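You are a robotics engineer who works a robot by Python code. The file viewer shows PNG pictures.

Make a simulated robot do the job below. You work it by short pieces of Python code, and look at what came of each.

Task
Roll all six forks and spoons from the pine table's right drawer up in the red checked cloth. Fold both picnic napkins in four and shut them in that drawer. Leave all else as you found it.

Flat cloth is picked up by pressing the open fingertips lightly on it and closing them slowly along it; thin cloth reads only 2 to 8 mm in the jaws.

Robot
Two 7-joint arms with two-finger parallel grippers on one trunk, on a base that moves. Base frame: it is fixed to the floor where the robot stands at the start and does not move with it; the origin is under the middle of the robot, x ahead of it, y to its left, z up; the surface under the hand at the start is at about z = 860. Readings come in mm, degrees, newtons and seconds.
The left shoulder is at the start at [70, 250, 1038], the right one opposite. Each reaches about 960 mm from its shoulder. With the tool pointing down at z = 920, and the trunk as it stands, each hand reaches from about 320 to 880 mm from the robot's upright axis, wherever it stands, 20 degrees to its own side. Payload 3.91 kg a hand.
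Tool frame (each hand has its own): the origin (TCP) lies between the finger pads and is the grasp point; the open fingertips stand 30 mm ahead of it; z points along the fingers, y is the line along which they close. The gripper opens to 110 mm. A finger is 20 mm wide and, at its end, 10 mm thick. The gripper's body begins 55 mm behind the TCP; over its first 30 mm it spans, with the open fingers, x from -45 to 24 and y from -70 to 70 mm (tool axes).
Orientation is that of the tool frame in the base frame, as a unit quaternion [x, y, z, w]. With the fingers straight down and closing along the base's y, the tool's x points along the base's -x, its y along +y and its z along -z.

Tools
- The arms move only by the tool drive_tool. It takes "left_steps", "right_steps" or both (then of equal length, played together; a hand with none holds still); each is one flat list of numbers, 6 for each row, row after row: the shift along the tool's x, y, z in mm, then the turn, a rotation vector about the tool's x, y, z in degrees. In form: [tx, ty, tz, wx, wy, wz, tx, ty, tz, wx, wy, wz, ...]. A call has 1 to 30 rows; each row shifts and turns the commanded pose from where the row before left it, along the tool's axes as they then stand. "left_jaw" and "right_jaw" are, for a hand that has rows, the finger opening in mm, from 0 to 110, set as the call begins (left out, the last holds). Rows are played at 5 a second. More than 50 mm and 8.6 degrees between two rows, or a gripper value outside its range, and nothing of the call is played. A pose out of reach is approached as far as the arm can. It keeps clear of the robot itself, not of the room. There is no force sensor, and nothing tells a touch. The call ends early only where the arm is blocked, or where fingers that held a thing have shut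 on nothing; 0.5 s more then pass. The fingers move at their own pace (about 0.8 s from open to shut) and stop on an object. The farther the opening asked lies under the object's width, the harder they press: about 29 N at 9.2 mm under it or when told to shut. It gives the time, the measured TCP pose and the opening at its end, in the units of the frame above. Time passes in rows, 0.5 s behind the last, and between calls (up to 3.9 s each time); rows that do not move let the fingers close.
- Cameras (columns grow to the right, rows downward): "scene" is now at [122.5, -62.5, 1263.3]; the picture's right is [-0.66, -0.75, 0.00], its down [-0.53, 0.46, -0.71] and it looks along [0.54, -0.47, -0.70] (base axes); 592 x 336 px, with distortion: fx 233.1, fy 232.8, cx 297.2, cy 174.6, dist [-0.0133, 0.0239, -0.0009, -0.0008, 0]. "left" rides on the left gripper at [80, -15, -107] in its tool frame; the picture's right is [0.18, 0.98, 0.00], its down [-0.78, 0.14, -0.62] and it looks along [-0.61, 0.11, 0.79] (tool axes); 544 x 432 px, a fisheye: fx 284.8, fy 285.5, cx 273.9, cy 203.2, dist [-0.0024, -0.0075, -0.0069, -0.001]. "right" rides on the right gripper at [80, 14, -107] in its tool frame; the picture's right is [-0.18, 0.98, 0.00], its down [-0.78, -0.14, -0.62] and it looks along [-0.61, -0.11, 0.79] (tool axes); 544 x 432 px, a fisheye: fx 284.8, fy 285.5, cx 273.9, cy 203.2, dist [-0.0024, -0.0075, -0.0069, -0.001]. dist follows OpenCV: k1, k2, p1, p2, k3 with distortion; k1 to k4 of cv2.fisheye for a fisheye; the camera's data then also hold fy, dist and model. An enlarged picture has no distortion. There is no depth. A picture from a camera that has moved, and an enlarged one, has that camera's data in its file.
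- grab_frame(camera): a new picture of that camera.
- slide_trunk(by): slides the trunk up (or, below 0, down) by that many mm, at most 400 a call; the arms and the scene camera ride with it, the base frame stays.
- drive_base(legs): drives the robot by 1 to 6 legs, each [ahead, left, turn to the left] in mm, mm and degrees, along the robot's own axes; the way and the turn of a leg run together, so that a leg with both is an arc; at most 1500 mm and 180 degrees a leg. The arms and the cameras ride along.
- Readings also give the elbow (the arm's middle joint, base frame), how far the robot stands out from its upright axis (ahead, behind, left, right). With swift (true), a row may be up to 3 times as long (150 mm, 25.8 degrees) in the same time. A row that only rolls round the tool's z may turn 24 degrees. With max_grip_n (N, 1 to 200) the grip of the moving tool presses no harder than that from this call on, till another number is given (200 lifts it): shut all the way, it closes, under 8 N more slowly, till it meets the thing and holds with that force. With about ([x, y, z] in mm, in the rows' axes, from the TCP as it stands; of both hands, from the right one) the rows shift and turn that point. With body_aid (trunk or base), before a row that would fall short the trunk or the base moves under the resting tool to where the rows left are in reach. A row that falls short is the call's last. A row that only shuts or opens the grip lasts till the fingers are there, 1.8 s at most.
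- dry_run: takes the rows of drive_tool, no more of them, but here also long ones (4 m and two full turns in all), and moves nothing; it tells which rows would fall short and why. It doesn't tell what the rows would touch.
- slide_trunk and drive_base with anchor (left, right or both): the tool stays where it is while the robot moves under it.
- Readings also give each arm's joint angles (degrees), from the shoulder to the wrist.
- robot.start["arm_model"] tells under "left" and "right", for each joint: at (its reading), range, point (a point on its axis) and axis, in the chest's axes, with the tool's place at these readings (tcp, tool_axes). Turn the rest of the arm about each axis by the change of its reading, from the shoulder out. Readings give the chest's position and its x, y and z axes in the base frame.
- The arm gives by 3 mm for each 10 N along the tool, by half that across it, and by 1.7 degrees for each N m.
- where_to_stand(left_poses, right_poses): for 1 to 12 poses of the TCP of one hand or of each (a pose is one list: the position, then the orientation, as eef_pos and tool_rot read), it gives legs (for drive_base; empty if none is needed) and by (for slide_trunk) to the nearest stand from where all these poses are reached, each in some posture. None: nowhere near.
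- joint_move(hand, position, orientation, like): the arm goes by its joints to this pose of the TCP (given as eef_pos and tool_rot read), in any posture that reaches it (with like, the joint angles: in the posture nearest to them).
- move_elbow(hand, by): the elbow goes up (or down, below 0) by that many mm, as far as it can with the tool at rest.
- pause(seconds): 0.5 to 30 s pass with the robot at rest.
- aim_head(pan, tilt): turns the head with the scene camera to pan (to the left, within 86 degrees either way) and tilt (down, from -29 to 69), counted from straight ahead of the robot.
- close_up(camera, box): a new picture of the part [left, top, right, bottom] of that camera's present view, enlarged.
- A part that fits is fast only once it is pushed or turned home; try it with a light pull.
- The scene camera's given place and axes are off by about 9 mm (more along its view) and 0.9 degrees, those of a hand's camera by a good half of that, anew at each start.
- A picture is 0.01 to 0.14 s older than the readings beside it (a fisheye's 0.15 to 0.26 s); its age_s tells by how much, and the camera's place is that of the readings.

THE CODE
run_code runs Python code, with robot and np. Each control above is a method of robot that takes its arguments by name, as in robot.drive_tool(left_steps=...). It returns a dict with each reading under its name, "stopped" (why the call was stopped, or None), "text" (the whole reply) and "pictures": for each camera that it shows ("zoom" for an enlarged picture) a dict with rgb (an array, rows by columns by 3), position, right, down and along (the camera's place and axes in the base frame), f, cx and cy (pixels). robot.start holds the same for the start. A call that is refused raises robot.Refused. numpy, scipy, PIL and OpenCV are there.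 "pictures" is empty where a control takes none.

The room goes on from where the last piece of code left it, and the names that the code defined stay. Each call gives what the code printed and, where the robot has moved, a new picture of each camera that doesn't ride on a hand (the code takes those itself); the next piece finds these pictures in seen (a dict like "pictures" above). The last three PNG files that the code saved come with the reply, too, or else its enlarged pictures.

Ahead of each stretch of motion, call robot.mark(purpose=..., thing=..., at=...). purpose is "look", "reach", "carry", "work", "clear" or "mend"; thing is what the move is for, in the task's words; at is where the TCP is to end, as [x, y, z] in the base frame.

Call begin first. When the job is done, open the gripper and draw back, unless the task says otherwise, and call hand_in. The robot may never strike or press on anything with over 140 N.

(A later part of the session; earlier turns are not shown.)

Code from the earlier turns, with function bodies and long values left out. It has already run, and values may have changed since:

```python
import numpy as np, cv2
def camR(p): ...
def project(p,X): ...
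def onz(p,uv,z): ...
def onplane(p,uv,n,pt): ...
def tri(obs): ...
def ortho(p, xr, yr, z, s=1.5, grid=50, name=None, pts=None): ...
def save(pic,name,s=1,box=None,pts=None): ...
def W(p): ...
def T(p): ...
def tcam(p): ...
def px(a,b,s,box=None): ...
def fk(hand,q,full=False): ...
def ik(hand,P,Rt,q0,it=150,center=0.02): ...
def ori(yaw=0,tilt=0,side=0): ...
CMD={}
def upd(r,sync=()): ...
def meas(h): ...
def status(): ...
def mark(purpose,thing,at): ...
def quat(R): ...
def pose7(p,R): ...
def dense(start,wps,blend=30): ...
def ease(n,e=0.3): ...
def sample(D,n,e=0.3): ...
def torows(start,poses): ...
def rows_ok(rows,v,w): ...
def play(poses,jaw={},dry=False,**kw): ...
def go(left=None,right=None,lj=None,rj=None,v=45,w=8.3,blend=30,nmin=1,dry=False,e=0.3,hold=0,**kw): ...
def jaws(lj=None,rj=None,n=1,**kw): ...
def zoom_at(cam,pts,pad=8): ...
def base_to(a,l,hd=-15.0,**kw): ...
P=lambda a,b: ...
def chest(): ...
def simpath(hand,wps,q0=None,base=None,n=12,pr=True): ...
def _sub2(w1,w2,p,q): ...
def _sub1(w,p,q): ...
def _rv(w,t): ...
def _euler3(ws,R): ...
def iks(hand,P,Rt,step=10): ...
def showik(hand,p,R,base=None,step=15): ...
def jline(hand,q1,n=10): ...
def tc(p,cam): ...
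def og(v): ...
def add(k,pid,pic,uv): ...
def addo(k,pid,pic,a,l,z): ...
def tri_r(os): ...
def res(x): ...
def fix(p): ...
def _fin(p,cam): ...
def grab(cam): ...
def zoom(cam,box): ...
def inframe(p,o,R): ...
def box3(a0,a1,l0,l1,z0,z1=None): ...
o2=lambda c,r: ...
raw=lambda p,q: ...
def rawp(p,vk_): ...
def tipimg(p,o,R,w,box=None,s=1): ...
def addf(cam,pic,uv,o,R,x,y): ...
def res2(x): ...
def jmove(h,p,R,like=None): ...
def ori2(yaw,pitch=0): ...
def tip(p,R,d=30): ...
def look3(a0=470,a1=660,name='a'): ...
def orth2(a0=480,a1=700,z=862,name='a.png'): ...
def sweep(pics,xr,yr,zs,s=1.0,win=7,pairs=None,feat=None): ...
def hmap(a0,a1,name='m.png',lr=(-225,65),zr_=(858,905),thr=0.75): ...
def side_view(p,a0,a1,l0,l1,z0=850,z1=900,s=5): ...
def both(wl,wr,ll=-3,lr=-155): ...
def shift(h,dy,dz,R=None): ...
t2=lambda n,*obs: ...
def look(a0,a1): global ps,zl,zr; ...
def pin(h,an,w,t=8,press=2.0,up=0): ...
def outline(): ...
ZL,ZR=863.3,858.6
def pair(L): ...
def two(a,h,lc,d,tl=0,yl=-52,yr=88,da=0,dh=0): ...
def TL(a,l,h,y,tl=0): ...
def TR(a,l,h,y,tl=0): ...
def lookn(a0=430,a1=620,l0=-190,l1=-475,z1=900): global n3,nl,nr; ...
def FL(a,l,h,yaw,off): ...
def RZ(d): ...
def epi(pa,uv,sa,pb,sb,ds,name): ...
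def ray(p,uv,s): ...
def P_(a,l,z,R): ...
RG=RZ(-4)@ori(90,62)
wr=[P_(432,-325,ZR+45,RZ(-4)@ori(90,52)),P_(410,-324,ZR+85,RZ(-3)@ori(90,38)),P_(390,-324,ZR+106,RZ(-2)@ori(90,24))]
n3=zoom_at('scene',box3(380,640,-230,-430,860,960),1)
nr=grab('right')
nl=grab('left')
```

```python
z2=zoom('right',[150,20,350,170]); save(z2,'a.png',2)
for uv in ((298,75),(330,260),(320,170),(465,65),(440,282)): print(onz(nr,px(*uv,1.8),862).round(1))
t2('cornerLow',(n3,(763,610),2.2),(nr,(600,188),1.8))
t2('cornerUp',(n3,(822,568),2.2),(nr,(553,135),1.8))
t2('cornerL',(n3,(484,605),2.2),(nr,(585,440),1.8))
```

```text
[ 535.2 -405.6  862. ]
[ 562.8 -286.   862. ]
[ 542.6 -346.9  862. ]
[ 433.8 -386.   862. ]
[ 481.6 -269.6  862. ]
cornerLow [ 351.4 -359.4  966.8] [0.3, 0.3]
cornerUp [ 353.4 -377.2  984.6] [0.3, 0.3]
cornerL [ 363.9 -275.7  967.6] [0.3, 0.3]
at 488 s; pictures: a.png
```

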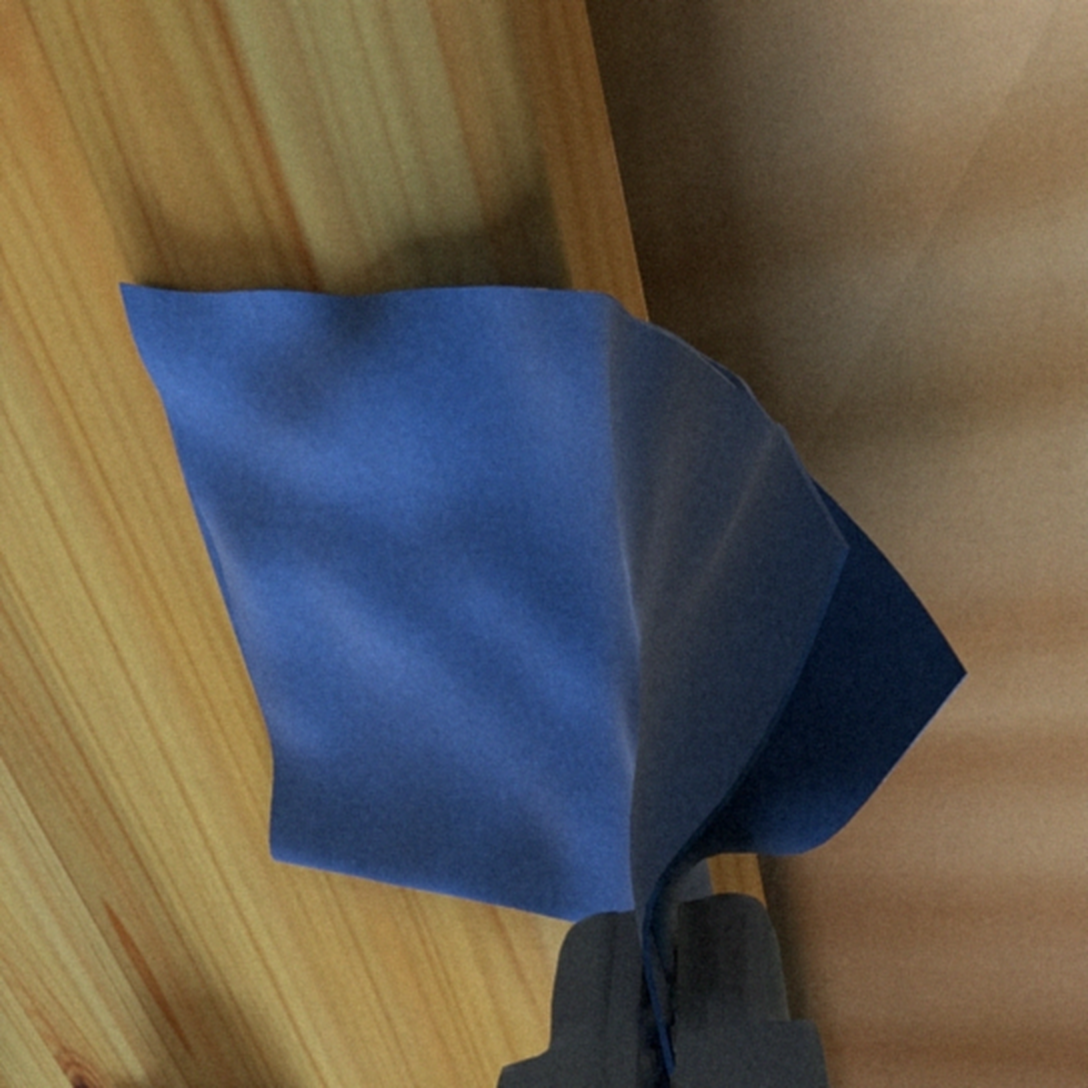

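```python
wr=[P_(440,-330,ZR+104,RZ(-5)@ori(90,-2)),P_(486,-338,ZR+78,RZ(-8)@ori(90,-28)),P_(511,-342,ZR+44,RZ(-9)@ori(90,-45)),P_(520,-343.5,ZR+18,RZ(-9)@ori(90,-52))]
go(right=wr,dry=True)
go(right=wr,v=16,w=7,blend=20); status()
n3=zoom_at('scene',box3(390,600,-240,-430,850,920),1); save(n3,'a.png',2.2)
nr=zoom('right',[150,20,450,260]); save(nr,'b.png',1.8)
```

```text
DRY every row is in reach
left T [ 480.9 -128.8 1022.7] z [ 0.  0. -1.] y [ 1. -0.  0.] w 16.8 err [ 0.9  1.2 -0.6] 0.2 q [ 122.   43. -121.  116.  107.  -73.  -26.] elb [ 302.  181. 1317.]
right T [ 543.6 -348.5  894.3] z [-0.78  0.12 -0.62] y [-0.61  0.1   0.79] w 2.2 err [ 0.3 -1.3 -0.8] 0.2 q [  80.   10.  -97.   58.  130. -106.  -31.] elb [ 434. -631. 1096.]
base T [ -27.7 -330.9] -14.5 chest z 1166.6 clock 492.2 stopped None out [790.0, 290.0, 590.0, 380.0]
at 492 s; pictures: scene, a.png, b.png
```

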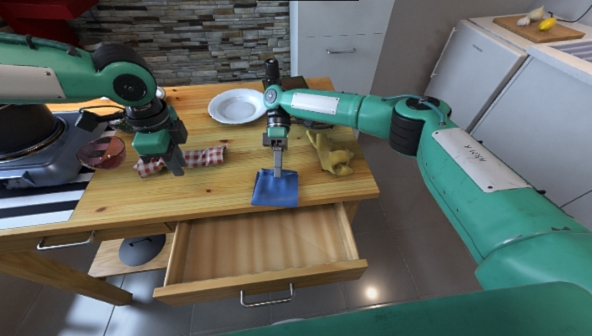

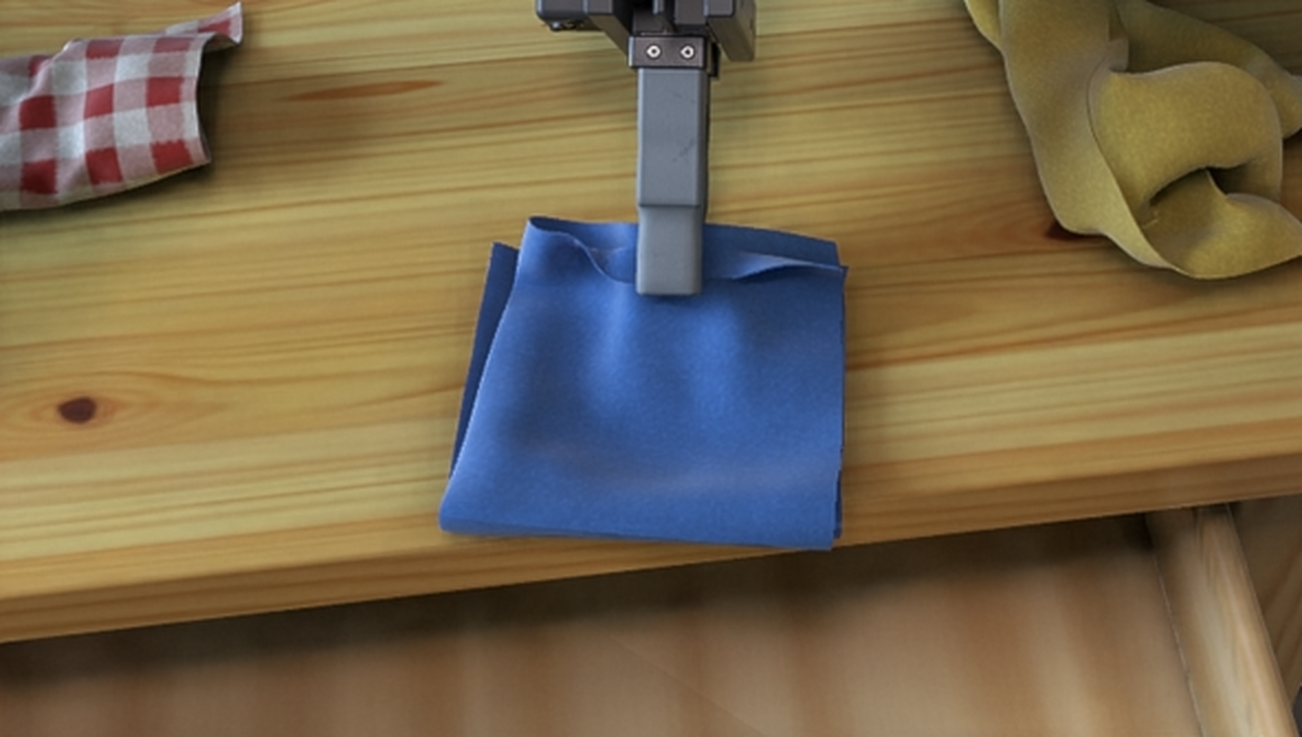

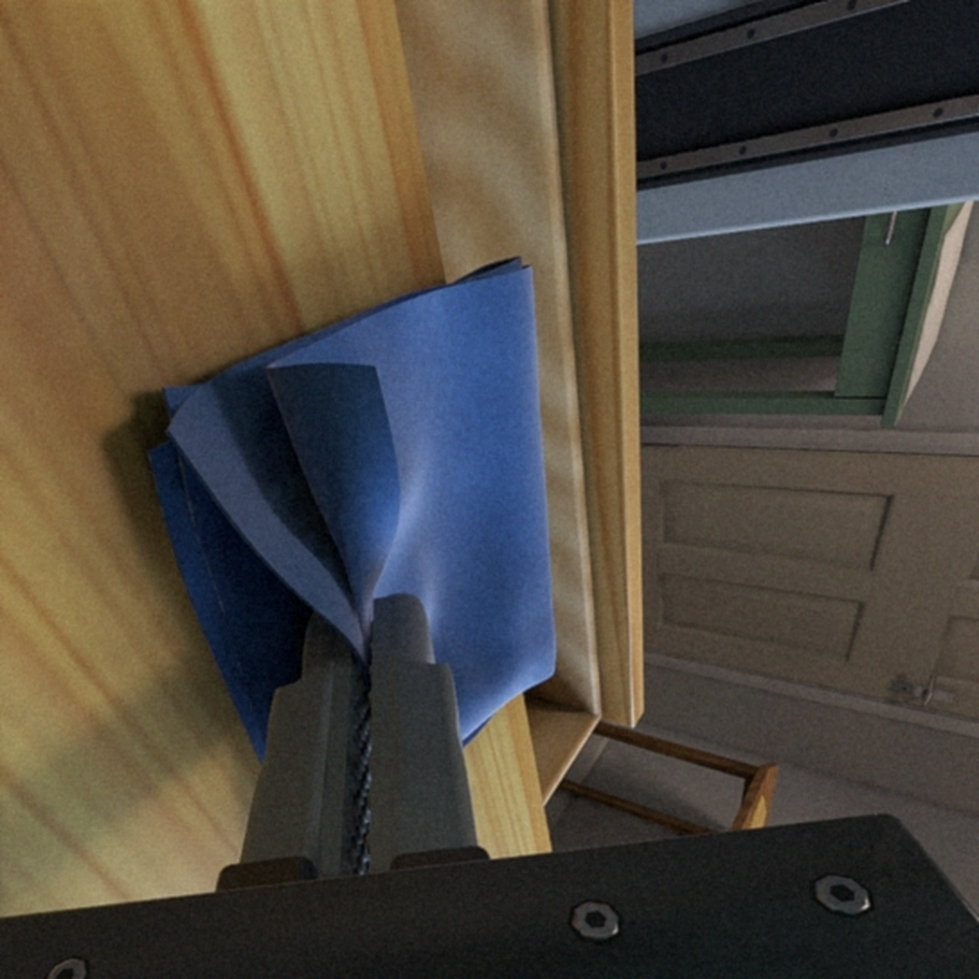

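```python
z0=zoom_at('scene',box3(490,560,-275,-415,860,900),1); save(z0,'a.png',2.2)
z2=zoom('right',[190,100,310,200]); save(z2,'b.png',1.8)
t2('topR',(n3,(847,267),2.2),(nr,(266,367),1.8))
t2('secondR',(n3,(836,243),2.2),(nr,(166,432),1.8))
t2('creaseR',(n3,(832,548),2.2),(nr,(531,267),1.8))
t2('creaseL',(n3,(440,525),2.2),(nr,(553,675),1.8))
print('lowR',onz(nr,px(164,388,1.8),861).round(1),onz(nr,px(148,453,1.8),861).round(1),'lowL',onz(n3,px(495,242,2.2),868).round(1))
```

```text
topR [ 524.5 -404.3  879.4] [0.2, 0.2]
secondR [ 541.4 -402.7  872.5] [0.4, 0.4]
creaseR [ 423.6 -385.4  869. ] [1.1, 1.1]
creaseL [ 445.4 -267.4  873.1] [1.7, 1.7]
lowR [ 531.1 -404.1  861. ] [ 539.4 -397.4  861. ] lowL [ 560.2 -287.2  868. ]
at 492 s; pictures: a.png, b.png
```

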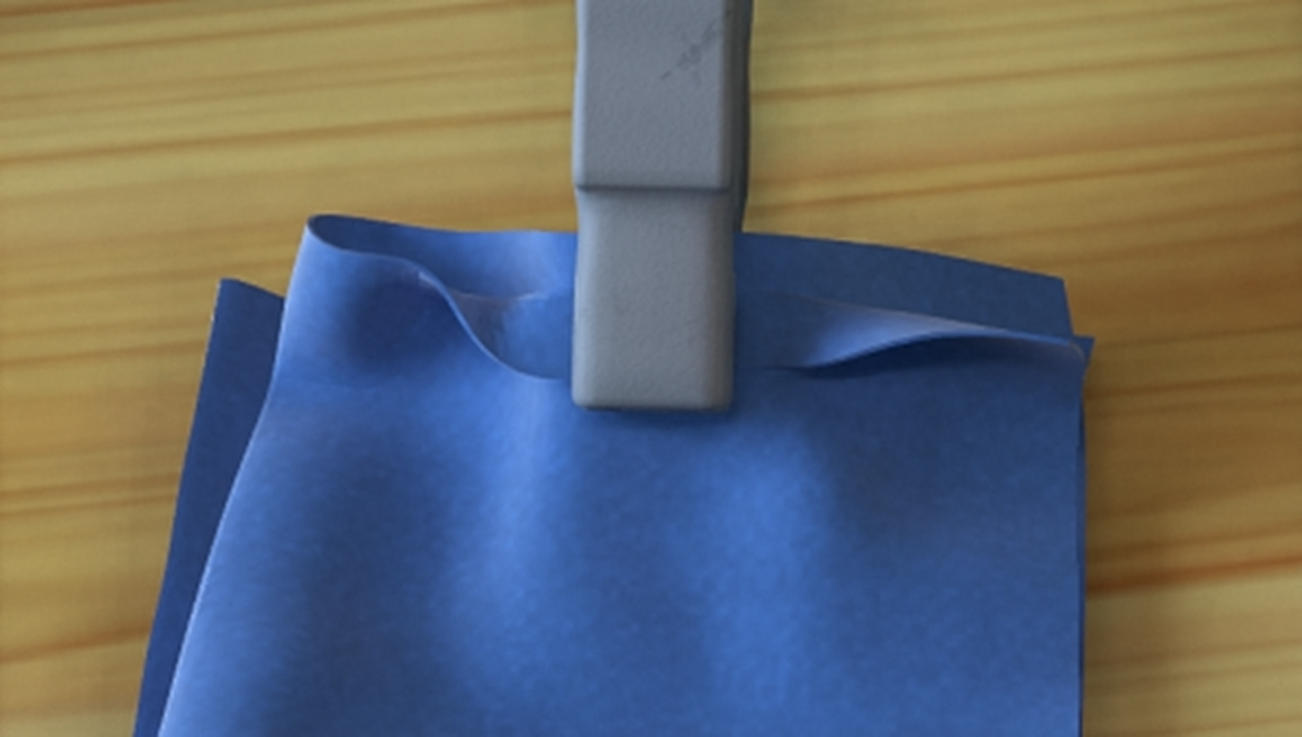

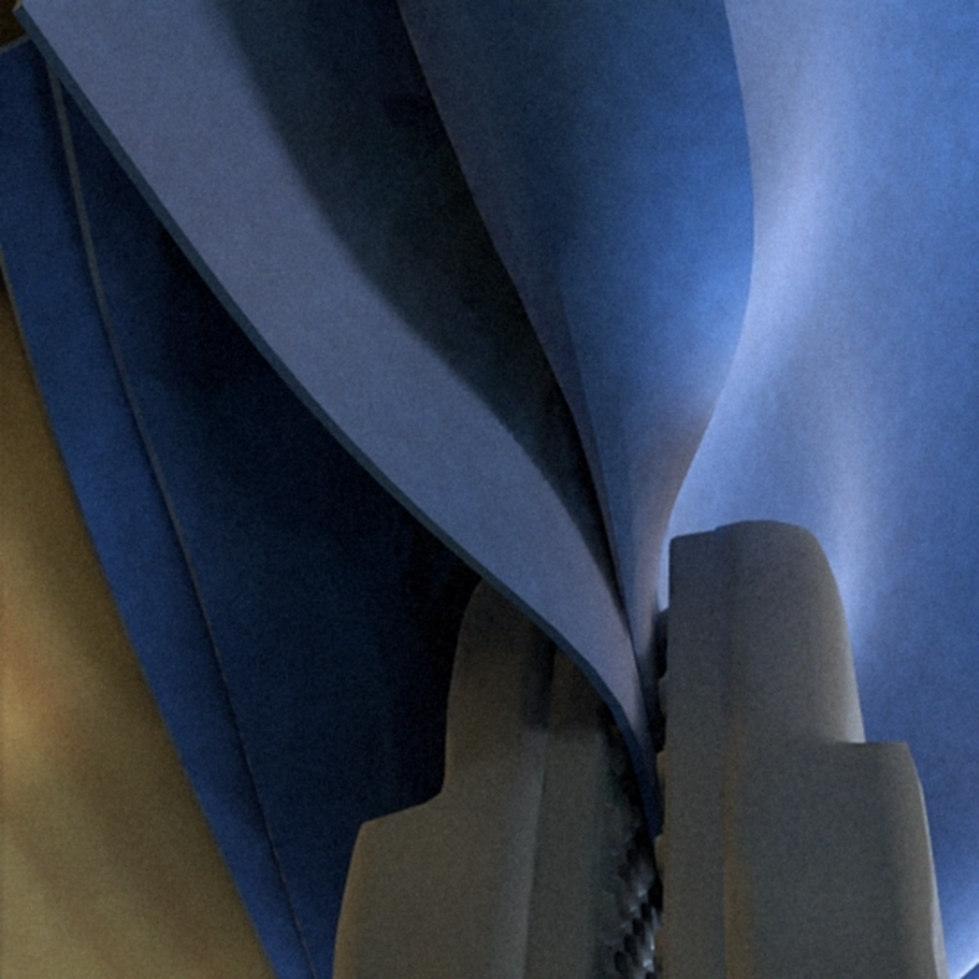

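```python
pr,R2=CMD['right']; f=RZ(-9)@np.array([1,0,0.])
mark('clear','blue picnic napkin',pr+f*30+[0,0,40])
go(right=[(pr+[0,0,-1],R2)],rj=13,nmin=2,max_grip_n=200)
go(right=[(pr+f*32+[0,0,4],R2),P_(552,-348,ZR+45,RZ(-9)@ori(90,-35)),P_(495,-339,ZR+60,RZ(-9)@ori(90,0))],v=18,w=8,blend=12); status()
n3=zoom_at('scene',box3(390,600,-240,-430,850,920),1); save(n3,'a.png',2.2)
nr=zoom('right',[130,20,430,270]); save(nr,'b.png',1.8)
```

```text
left T [ 481.1 -128.8 1022.6] z [ 0.  0. -1.] y [ 1. -0.  0.] w 16.8 err [ 1.1  1.2 -0.7] 0.2 q [ 122.   43. -121.  116.  107.  -73.  -26.] elb [ 302.  181. 1317.]
right T [ 495.3 -340.   948.9] z [ 0.  0. -1.] y [-0.99  0.16 -0.  ] w 13.3 err [ 0.3 -1.   0.3] 0.1 q [  99.   20. -104.  104.   95.  -77.    2.] elb [ 423. -697. 1220.]
base T [ -27.7 -330.9] -14.5 chest z 1166.4 clock 495.5 stopped None out [580.0, 290.0, 590.0, 440.0]
at 495 s; pictures: scene, a.png, b.png
```

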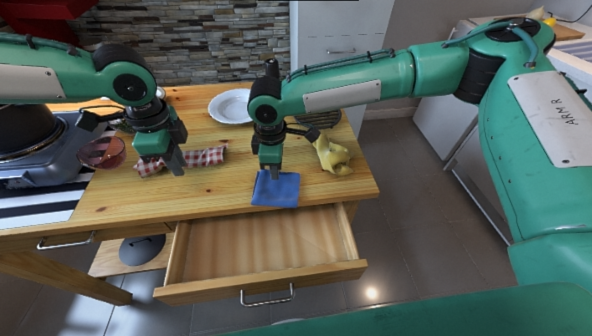

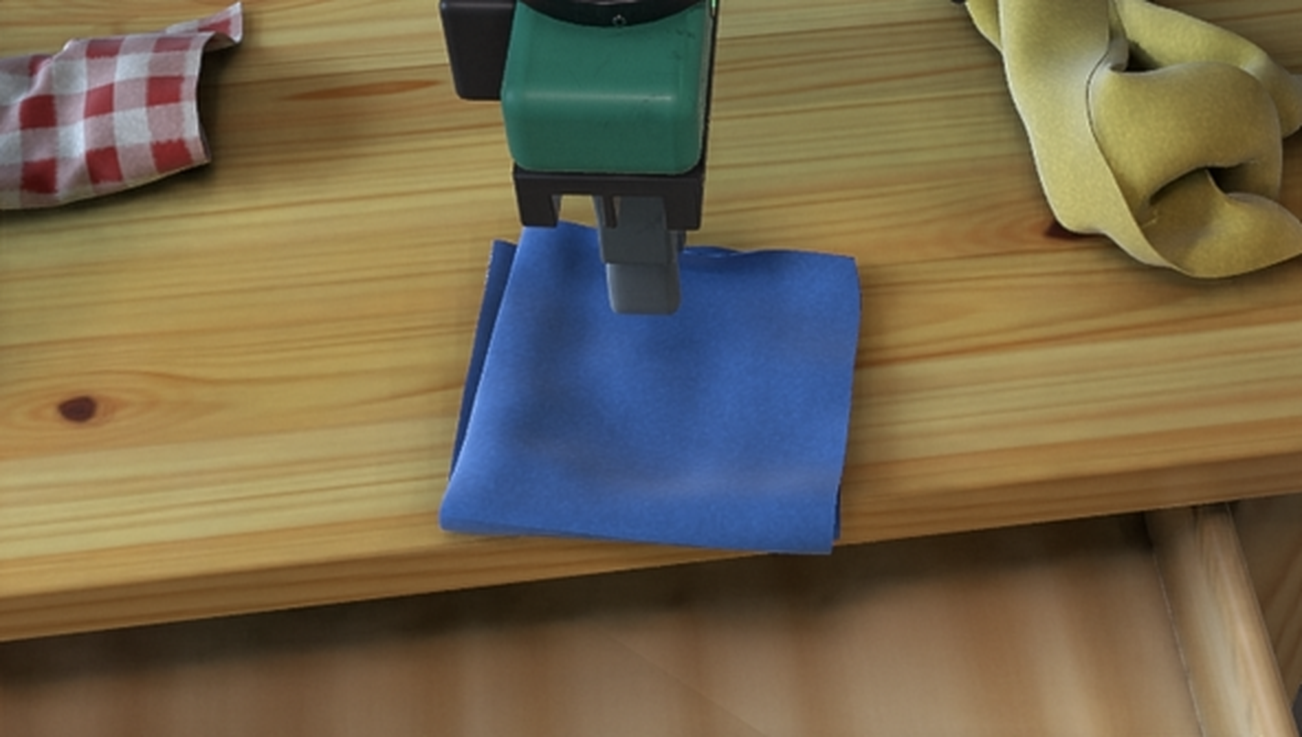

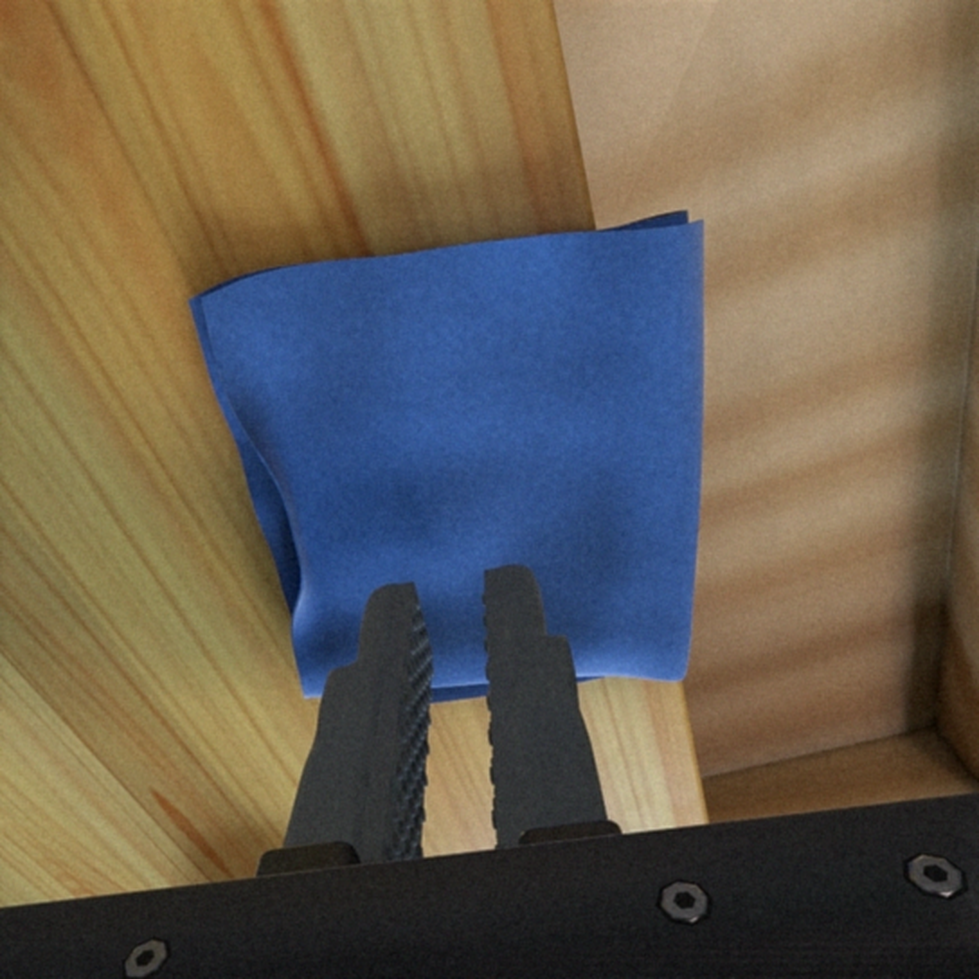

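```python
mark('work','blue picnic napkin',P_(478,-336,861.5,ori(90))[0])
go(right=[P_(490,-337,861.5,RZ(-9)@ori(90))],v=18); status()
go(right=[P_(477,-336,861.5,RZ(1)@ori(90))],v=5,w=4)
RG=ori(90,62)
wr=[P_(474,-336,ZR+30,ori(90,5)),P_(425,-336,ZR+48,ori(90,38)),P_(396,-336,ZR+28,ori(90,58)),P_(398,-336,ZR+6,RG)]
mark('reach','blue picnic napkin',P_(443,-336,866,RG)[0])
go(right=wr[:1],v=20)
go(right=wr[1:],rj=46,v=26,w=8.3,blend=20); status()
n3=zoom_at('scene',box3(390,600,-240,-430,850,920),1); save(n3,'a.png',2.2)
nr=zoom('right',[170,40,400,260]); save(nr,'b.png',2)
nl=zoom_at('left',box3(400,470,-255,-330,830,880),4); save(nl,'c.png',1.5)
```

```text
left T [ 481.  -128.9 1022.6] z [ 0.  0. -1.] y [ 1. -0.  0.] w 16.8 err [ 1.   1.1 -0.7] 0.2 q [ 122.   43. -121.  116.  107.  -73.  -26.] elb [ 302.  181. 1317.]
right T [ 490.4 -337.5  891.5] z [ 0.  0. -1.] y [-0.99  0.16  0.  ] w 13.3 err [ 0.4 -0.5  0. ] 0.0 q [  95.   19. -108.  103.   90.  -73.    3.] elb [ 428. -688. 1191.]
base T [ -27.7 -330.9] -14.5 chest z 1166.0 clock 497.0 stopped None out [580.0, 290.0, 590.0, 430.0]
left T [ 481.2 -128.5 1022.5] z [ 0.  0. -1.] y [ 1. -0.  0.] w 16.8 err [ 1.2  1.5 -0.8] 0.2 q [ 122.   43. -121.  116.  107.  -73.  -26.] elb [ 302.  181. 1317.]
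right T [ 371.2 -335.7  878.1] z [ 0.89  0.   -0.46] y [-0.46 -0.   -0.89] w 46.2 err [-0.3  0.3 -0.6] 0.5 q [  93.   -5. -132.  132.   27. -112.   58.] elb [ 440. -530. 1173.]
base T [ -27.7 -330.9] -14.5 chest z 1166.4 clock 501.2 stopped None out [570.0, 290.0, 590.0, 310.0]
at 501 s; pictures: scene, a.png, b.png, c.png
```

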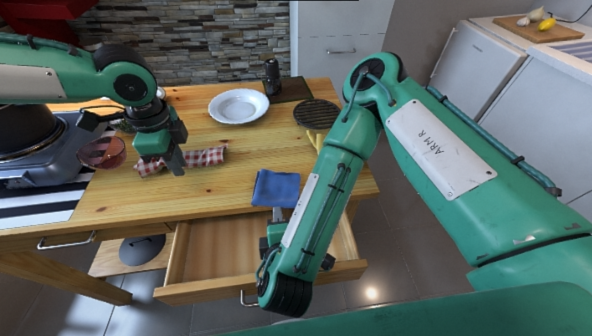

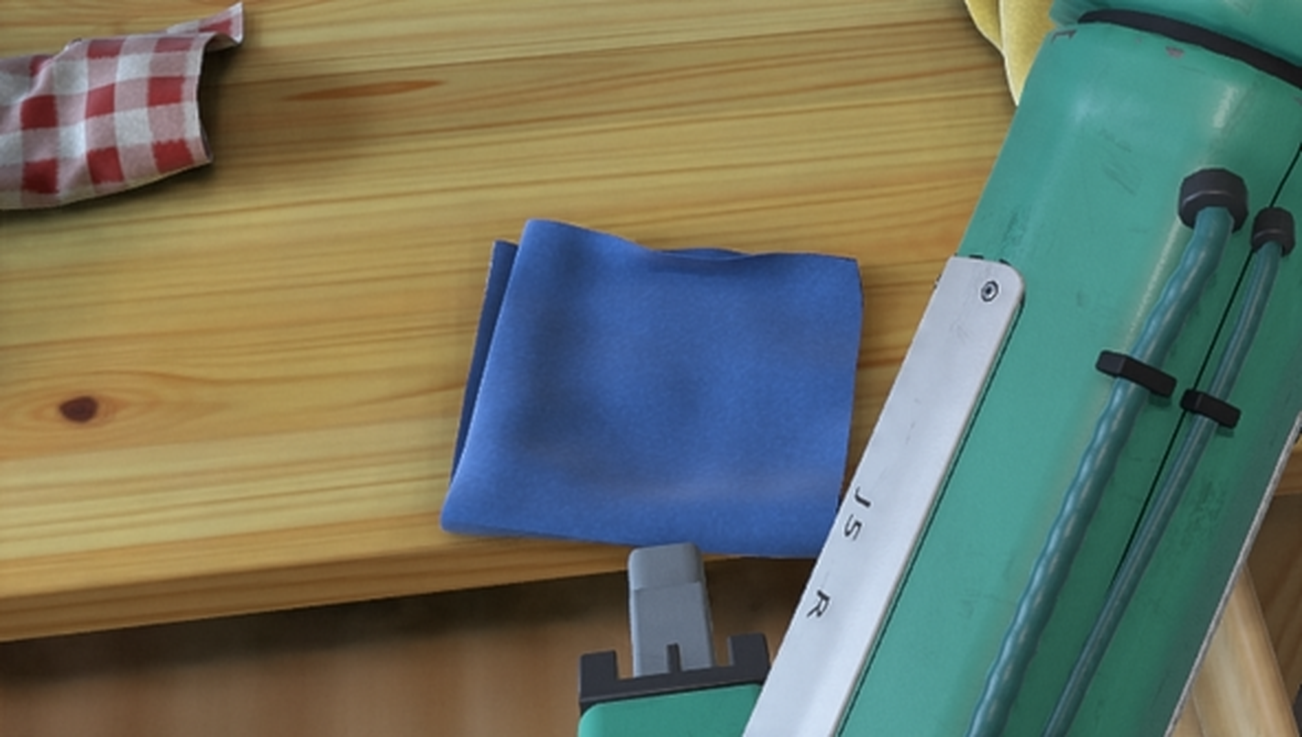

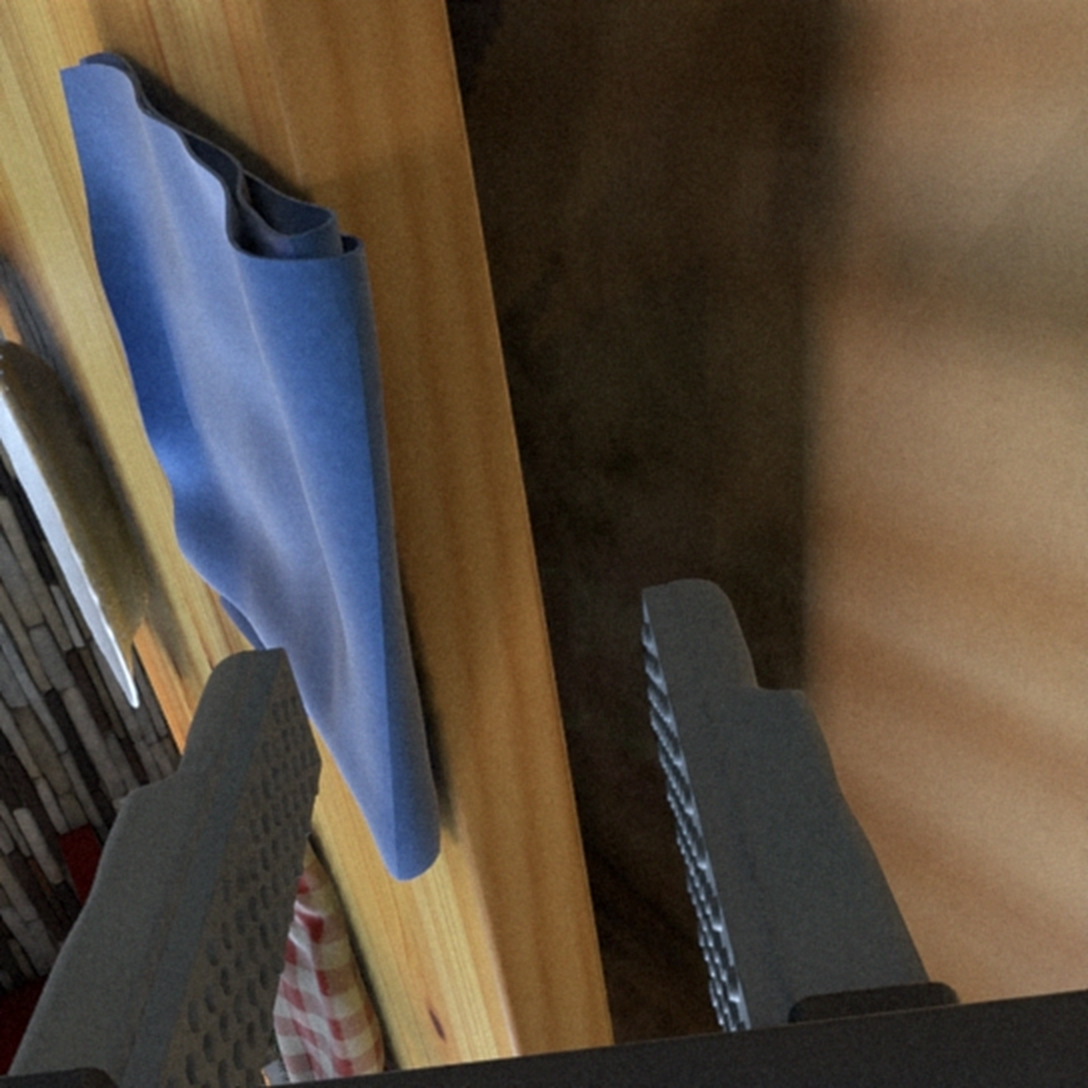

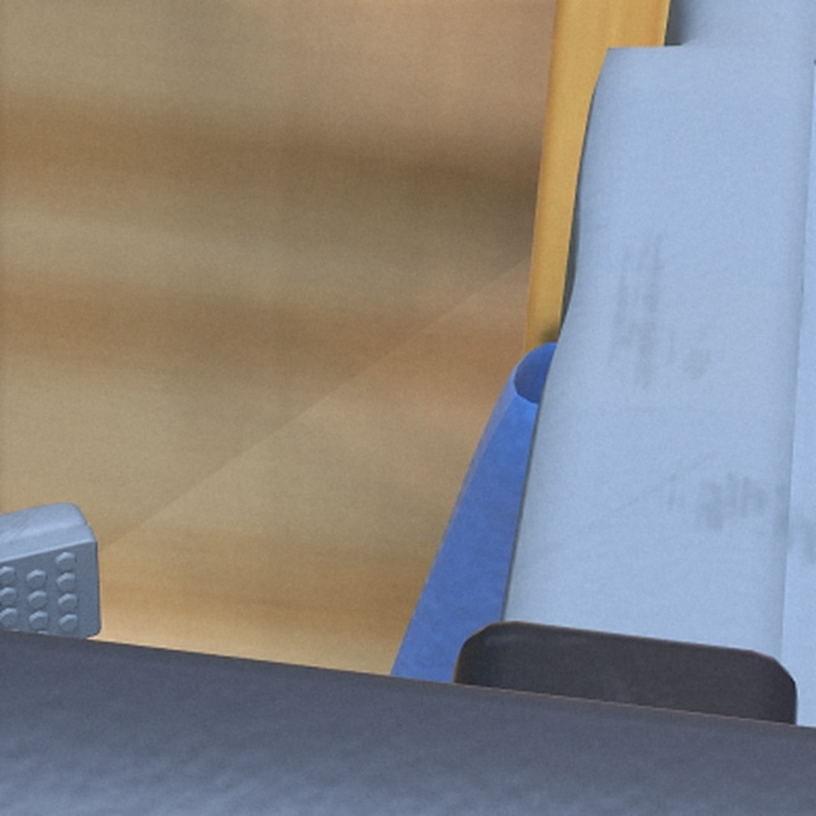

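```python
RG=RZ(-10)@ori(90,62)
wr=[P_(425,-327,867,RZ(-7)@ori(90,62)),P_(448,-329,869,RG),P_(450,-329.3,877,RG)]
go(right=wr,dry=True)
mark('reach','blue picnic napkin',wr[-1][0])
go(right=wr,v=11,blend=4); status()
nr=zoom('right',[170,40,400,260]); save(nr,'a.png',1.5)
jaws(rj=0,n=1,max_grip_n=7); jaws(rj=0,n=1,max_grip_n=25); status()
nr=zoom('right',[170,40,400,260]); save(nr,'b.png',1.5)
nl=zoom_at('left',box3(400,470,-255,-330,830,880),4); save(nl,'c.png',1.5)
```

```text
DRY every row is in reach
left T [ 480.9 -128.8 1022.6] z [ 0.  0. -1.] y [ 1. -0.  0.] w 16.8 err [ 0.9  1.2 -0.7] 0.2 q [ 122.   43. -121.  116.  107.  -73.  -26.] elb [ 301.  181. 1316.]
right T [ 423.5 -325.2  890.3] z [ 0.87 -0.15 -0.47] y [-0.46  0.08 -0.88] w 46.2 err [-0.4 -0.5 -0.8] 0.2 q [  94.   -2. -126.  124.   35. -109.   55.] elb [ 441. -546. 1182.]
base T [ -27.7 -330.9] -14.5 chest z 1163.9 clock 503.3 stopped None out [570.0, 290.0, 590.0, 320.0]
left T [ 481.  -128.6 1022.6] z [ 0.  0. -1.] y [ 1. -0.  0.] w 16.8 err [ 1.   1.4 -0.7] 0.2 q [ 122.   43. -121.  116.  107.  -73.  -26.] elb [ 301.  181. 1316.]
right T [ 423.4 -325.   890. ] z [ 0.87 -0.15 -0.47] y [-0.46  0.08 -0.88] w 3.0 err [-0.5 -0.3 -1.1] 0.3 q [  94.   -2. -126.  124.   35. -110.   55.] elb [ 441. -546. 1181.]
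base T [ -27.7 -330.9] -14.5 chest z 1163.9 clock 507.7 stopped None out [570.0, 290.0, 590.0, 320.0]
at 508 s; pictures: scene, a.png, b.png, c.png
```

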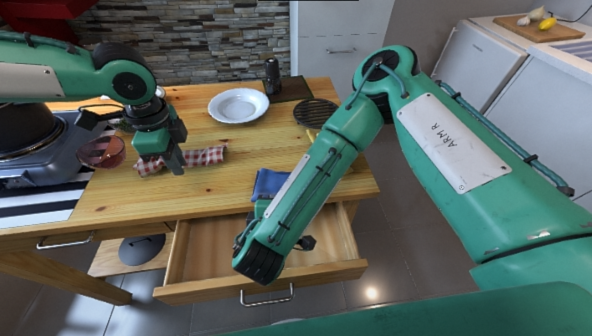

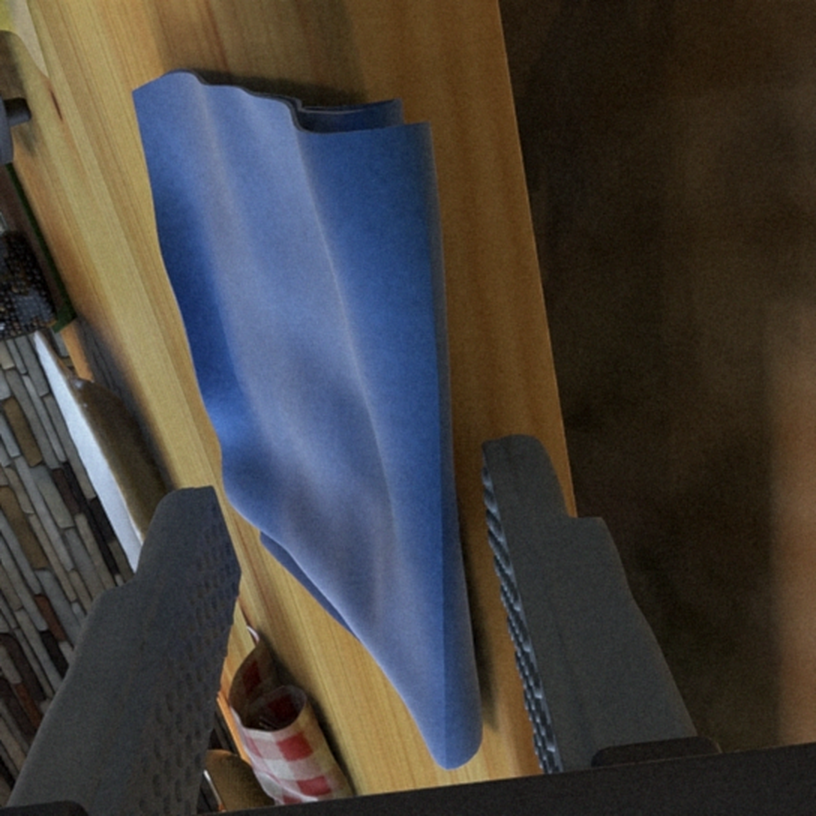

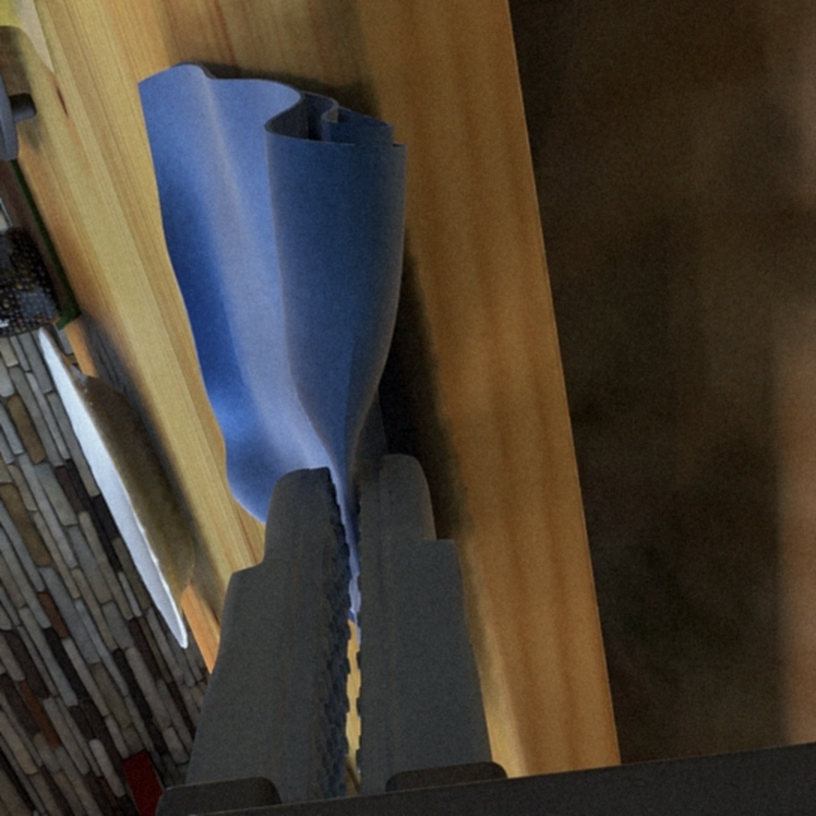

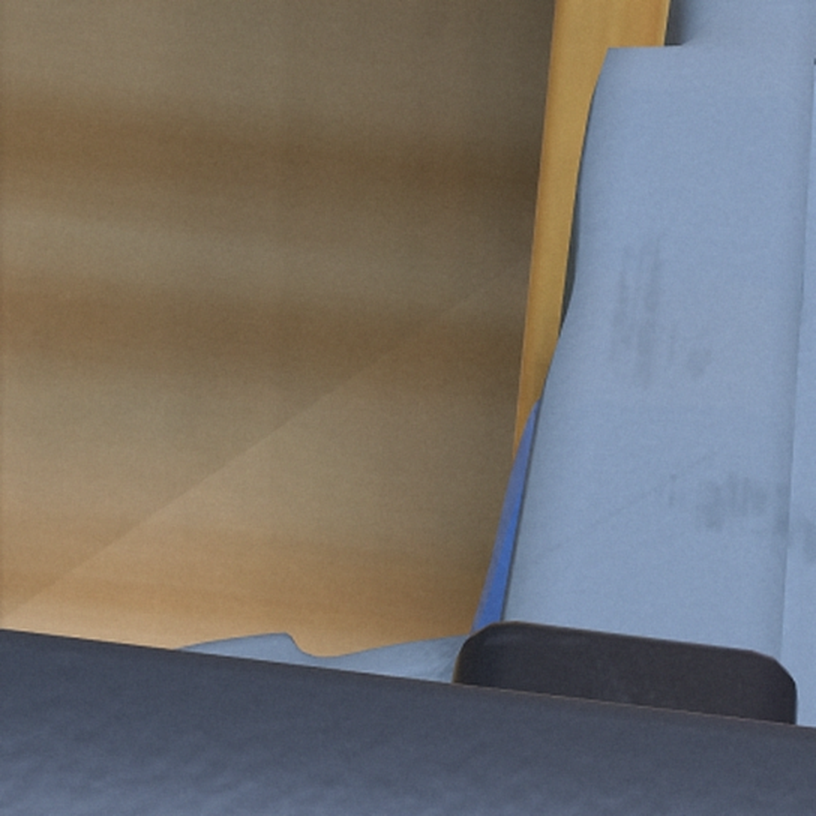

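```python
wr=[P_(432,-325,ZR+55,RZ(-10)@ori(90,45)),P_(400,-310,ZR+105,RZ(-15)@ori(90,18)),P_(372,-285,ZR+118,ori(45,0)),P_(368,-255,ZR+70,ori(0,-2)),P_(368,-250,ZR+10,ori(0,-3))]
go(right=wr,dry=True)
mark('carry','blue picnic napkin',P_(368,-402,743,ori(0,-4,25))[0])
go(right=wr,v=22,w=8,blend=25); status()
n3=zoom_at('scene',box3(290,450,-150,-400,730,900),1); save(n3,'a.png',2.2)
nr=zoom('right',[160,20,400,260]); save(nr,'b.png',1.8)
nl=grab('left'); save(nl,'c.png',1.6)
```

```text
DRY every row is in reach
left T [ 481.1 -128.6 1022.5] z [ 0.  0. -1.] y [ 1. -0.  0.] w 16.8 err [ 1.1  1.4 -0.8] 0.2 q [ 122.   43. -121.  116.  107.  -73.  -26.] elb [ 303.  181. 1317.]
right T [ 369.3 -250.3  897.5] z [-0.05 -0.   -1.  ] y [ 0.  1. -0.] w 2.9 err [-0.3 -0.3 -1.1] 0.4 q [ 84.   8. -96. 110.  84. -85. 103.] elb [ 440. -614. 1123.]
base T [ -27.7 -330.9] -14.5 chest z 1166.2 clock 513.0 stopped None out [570.0, 290.0, 590.0, 350.0]
at 514 s; pictures: scene, a.png, b.png, c.png
```

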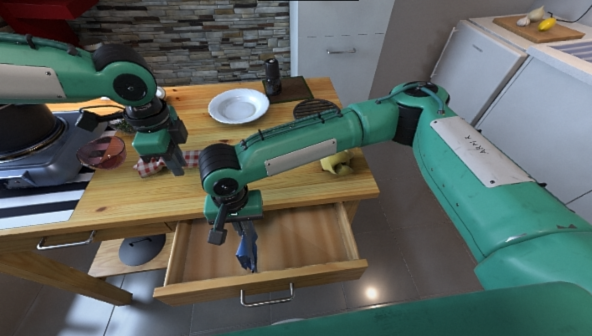

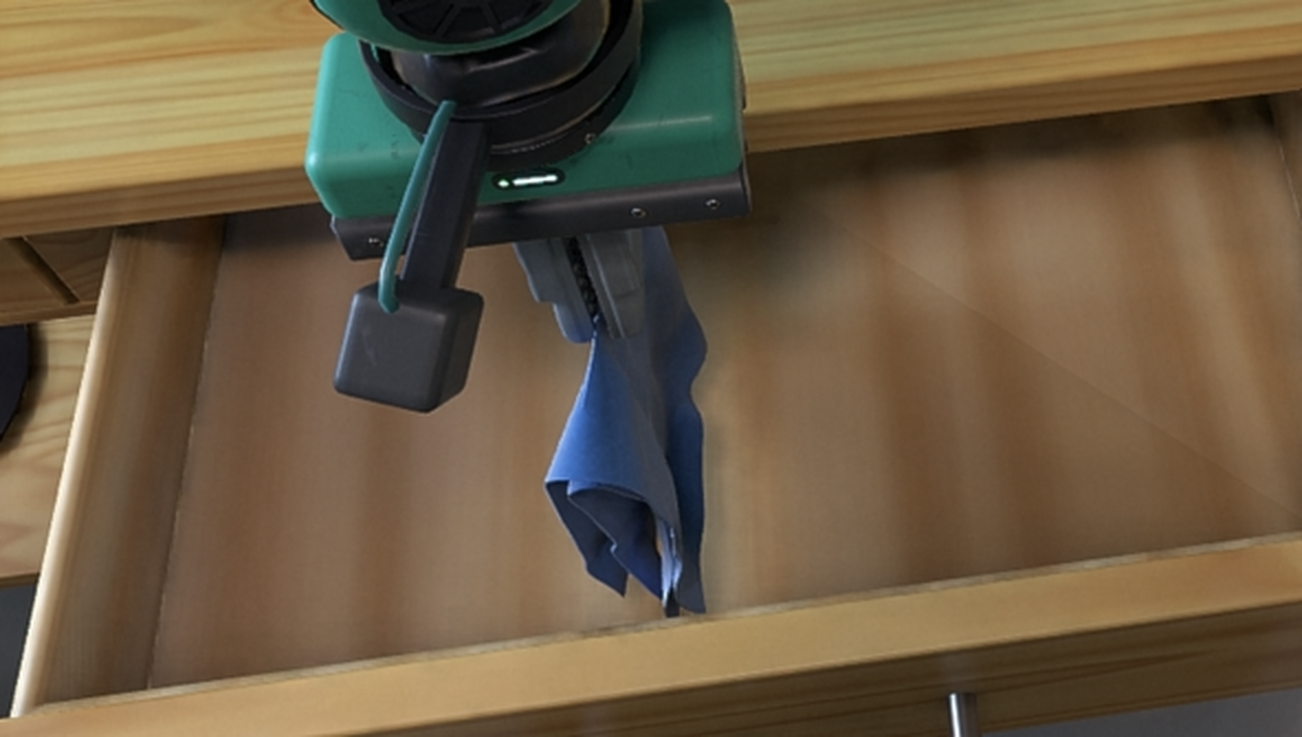

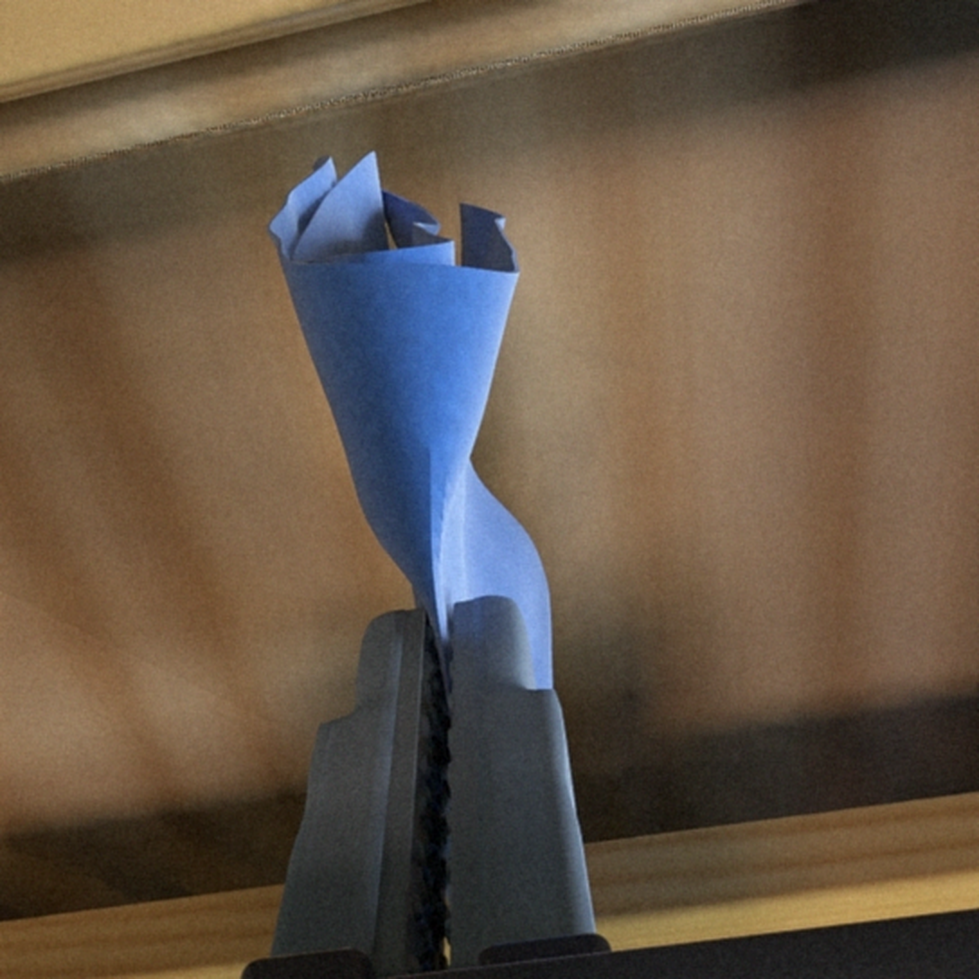

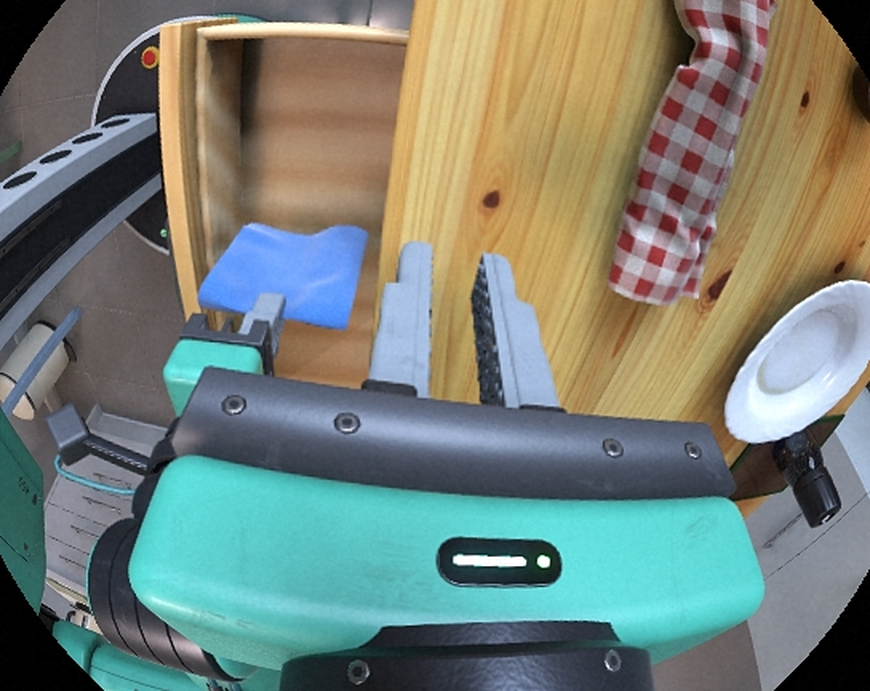

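```python
t2('tip',(n3,(672,615),2.2),(nr,(374,151),1.8)); t2('tip2',(n3,(624,597),2.2),(nr,(461,204),1.8))
wr=[P_(370,-254,843,ori(0,-3,2)),P_(371,-295,832,ori(0,-3,9)),P_(371,-345,800,ori(0,-4,18)),P_(371,-385,765,ori(0,-4,24)),P_(371,-402,744,ori(0,-4,26))]
go(right=wr,dry=True)
```

```text
tip [ 300.6 -257.3  774.4] [1.7, 1.7]
tip2 [ 312.6 -240.5  765.3] [0.4, 0.4]
DRY every row is in reach
at 514 s; pictures: scene
```

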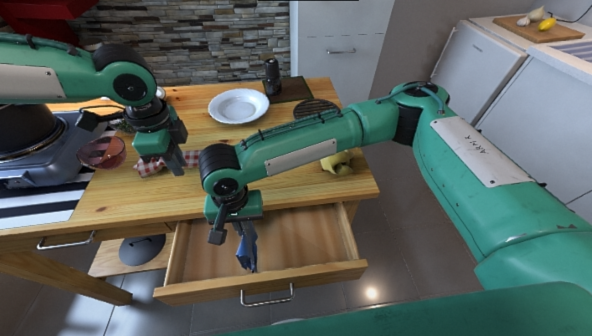

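```python
wr=[P_(380,-252,836,ori(0,0,2)),P_(380,-295,820,ori(0,0,9)),P_(380,-345,792,ori(0,0,18)),P_(380,-385,762,ori(0,0,24)),P_(380,-403,744,ori(0,0,26))]
go(right=wr,v=15,w=7,blend=20); status()
n3=zoom_at('scene',box3(290,450,-230,-480,730,800),1); save(n3,'a.png',2.2)
nr=zoom('right',[160,20,520,300]); save(nr,'b.png',1.8)
nl=zoom_at('left',box3(300,450,-260,-420,730,750),3); save(nl,'c.png',1.6)
```

```text
left T [ 481.  -129.3 1023.1] z [ 0.  0. -1.] y [ 1. -0.  0.] w 16.8 err [ 1.   0.7 -0.2] 0.2 q [ 122.   43. -121.  116.  107.  -73.  -26.] elb [ 302.  182. 1318.]
right T [ 380.3 -417.1  770.8] z [ 0.    0.44 -0.9 ] y [-0.    0.9   0.44] w 2.9 err [ 0.3 -0.9 -0.2] 0.2 q [  69.   45. -105.  122.   64.  -48.   82.] elb [ 319. -848. 1055.]
base T [ -27.7 -330.9] -14.5 chest z 1167.5 clock 518.3 stopped None out [570.0, 290.0, 590.0, 600.0]
at 518 s; pictures: scene, a.png, b.png, c.png
```

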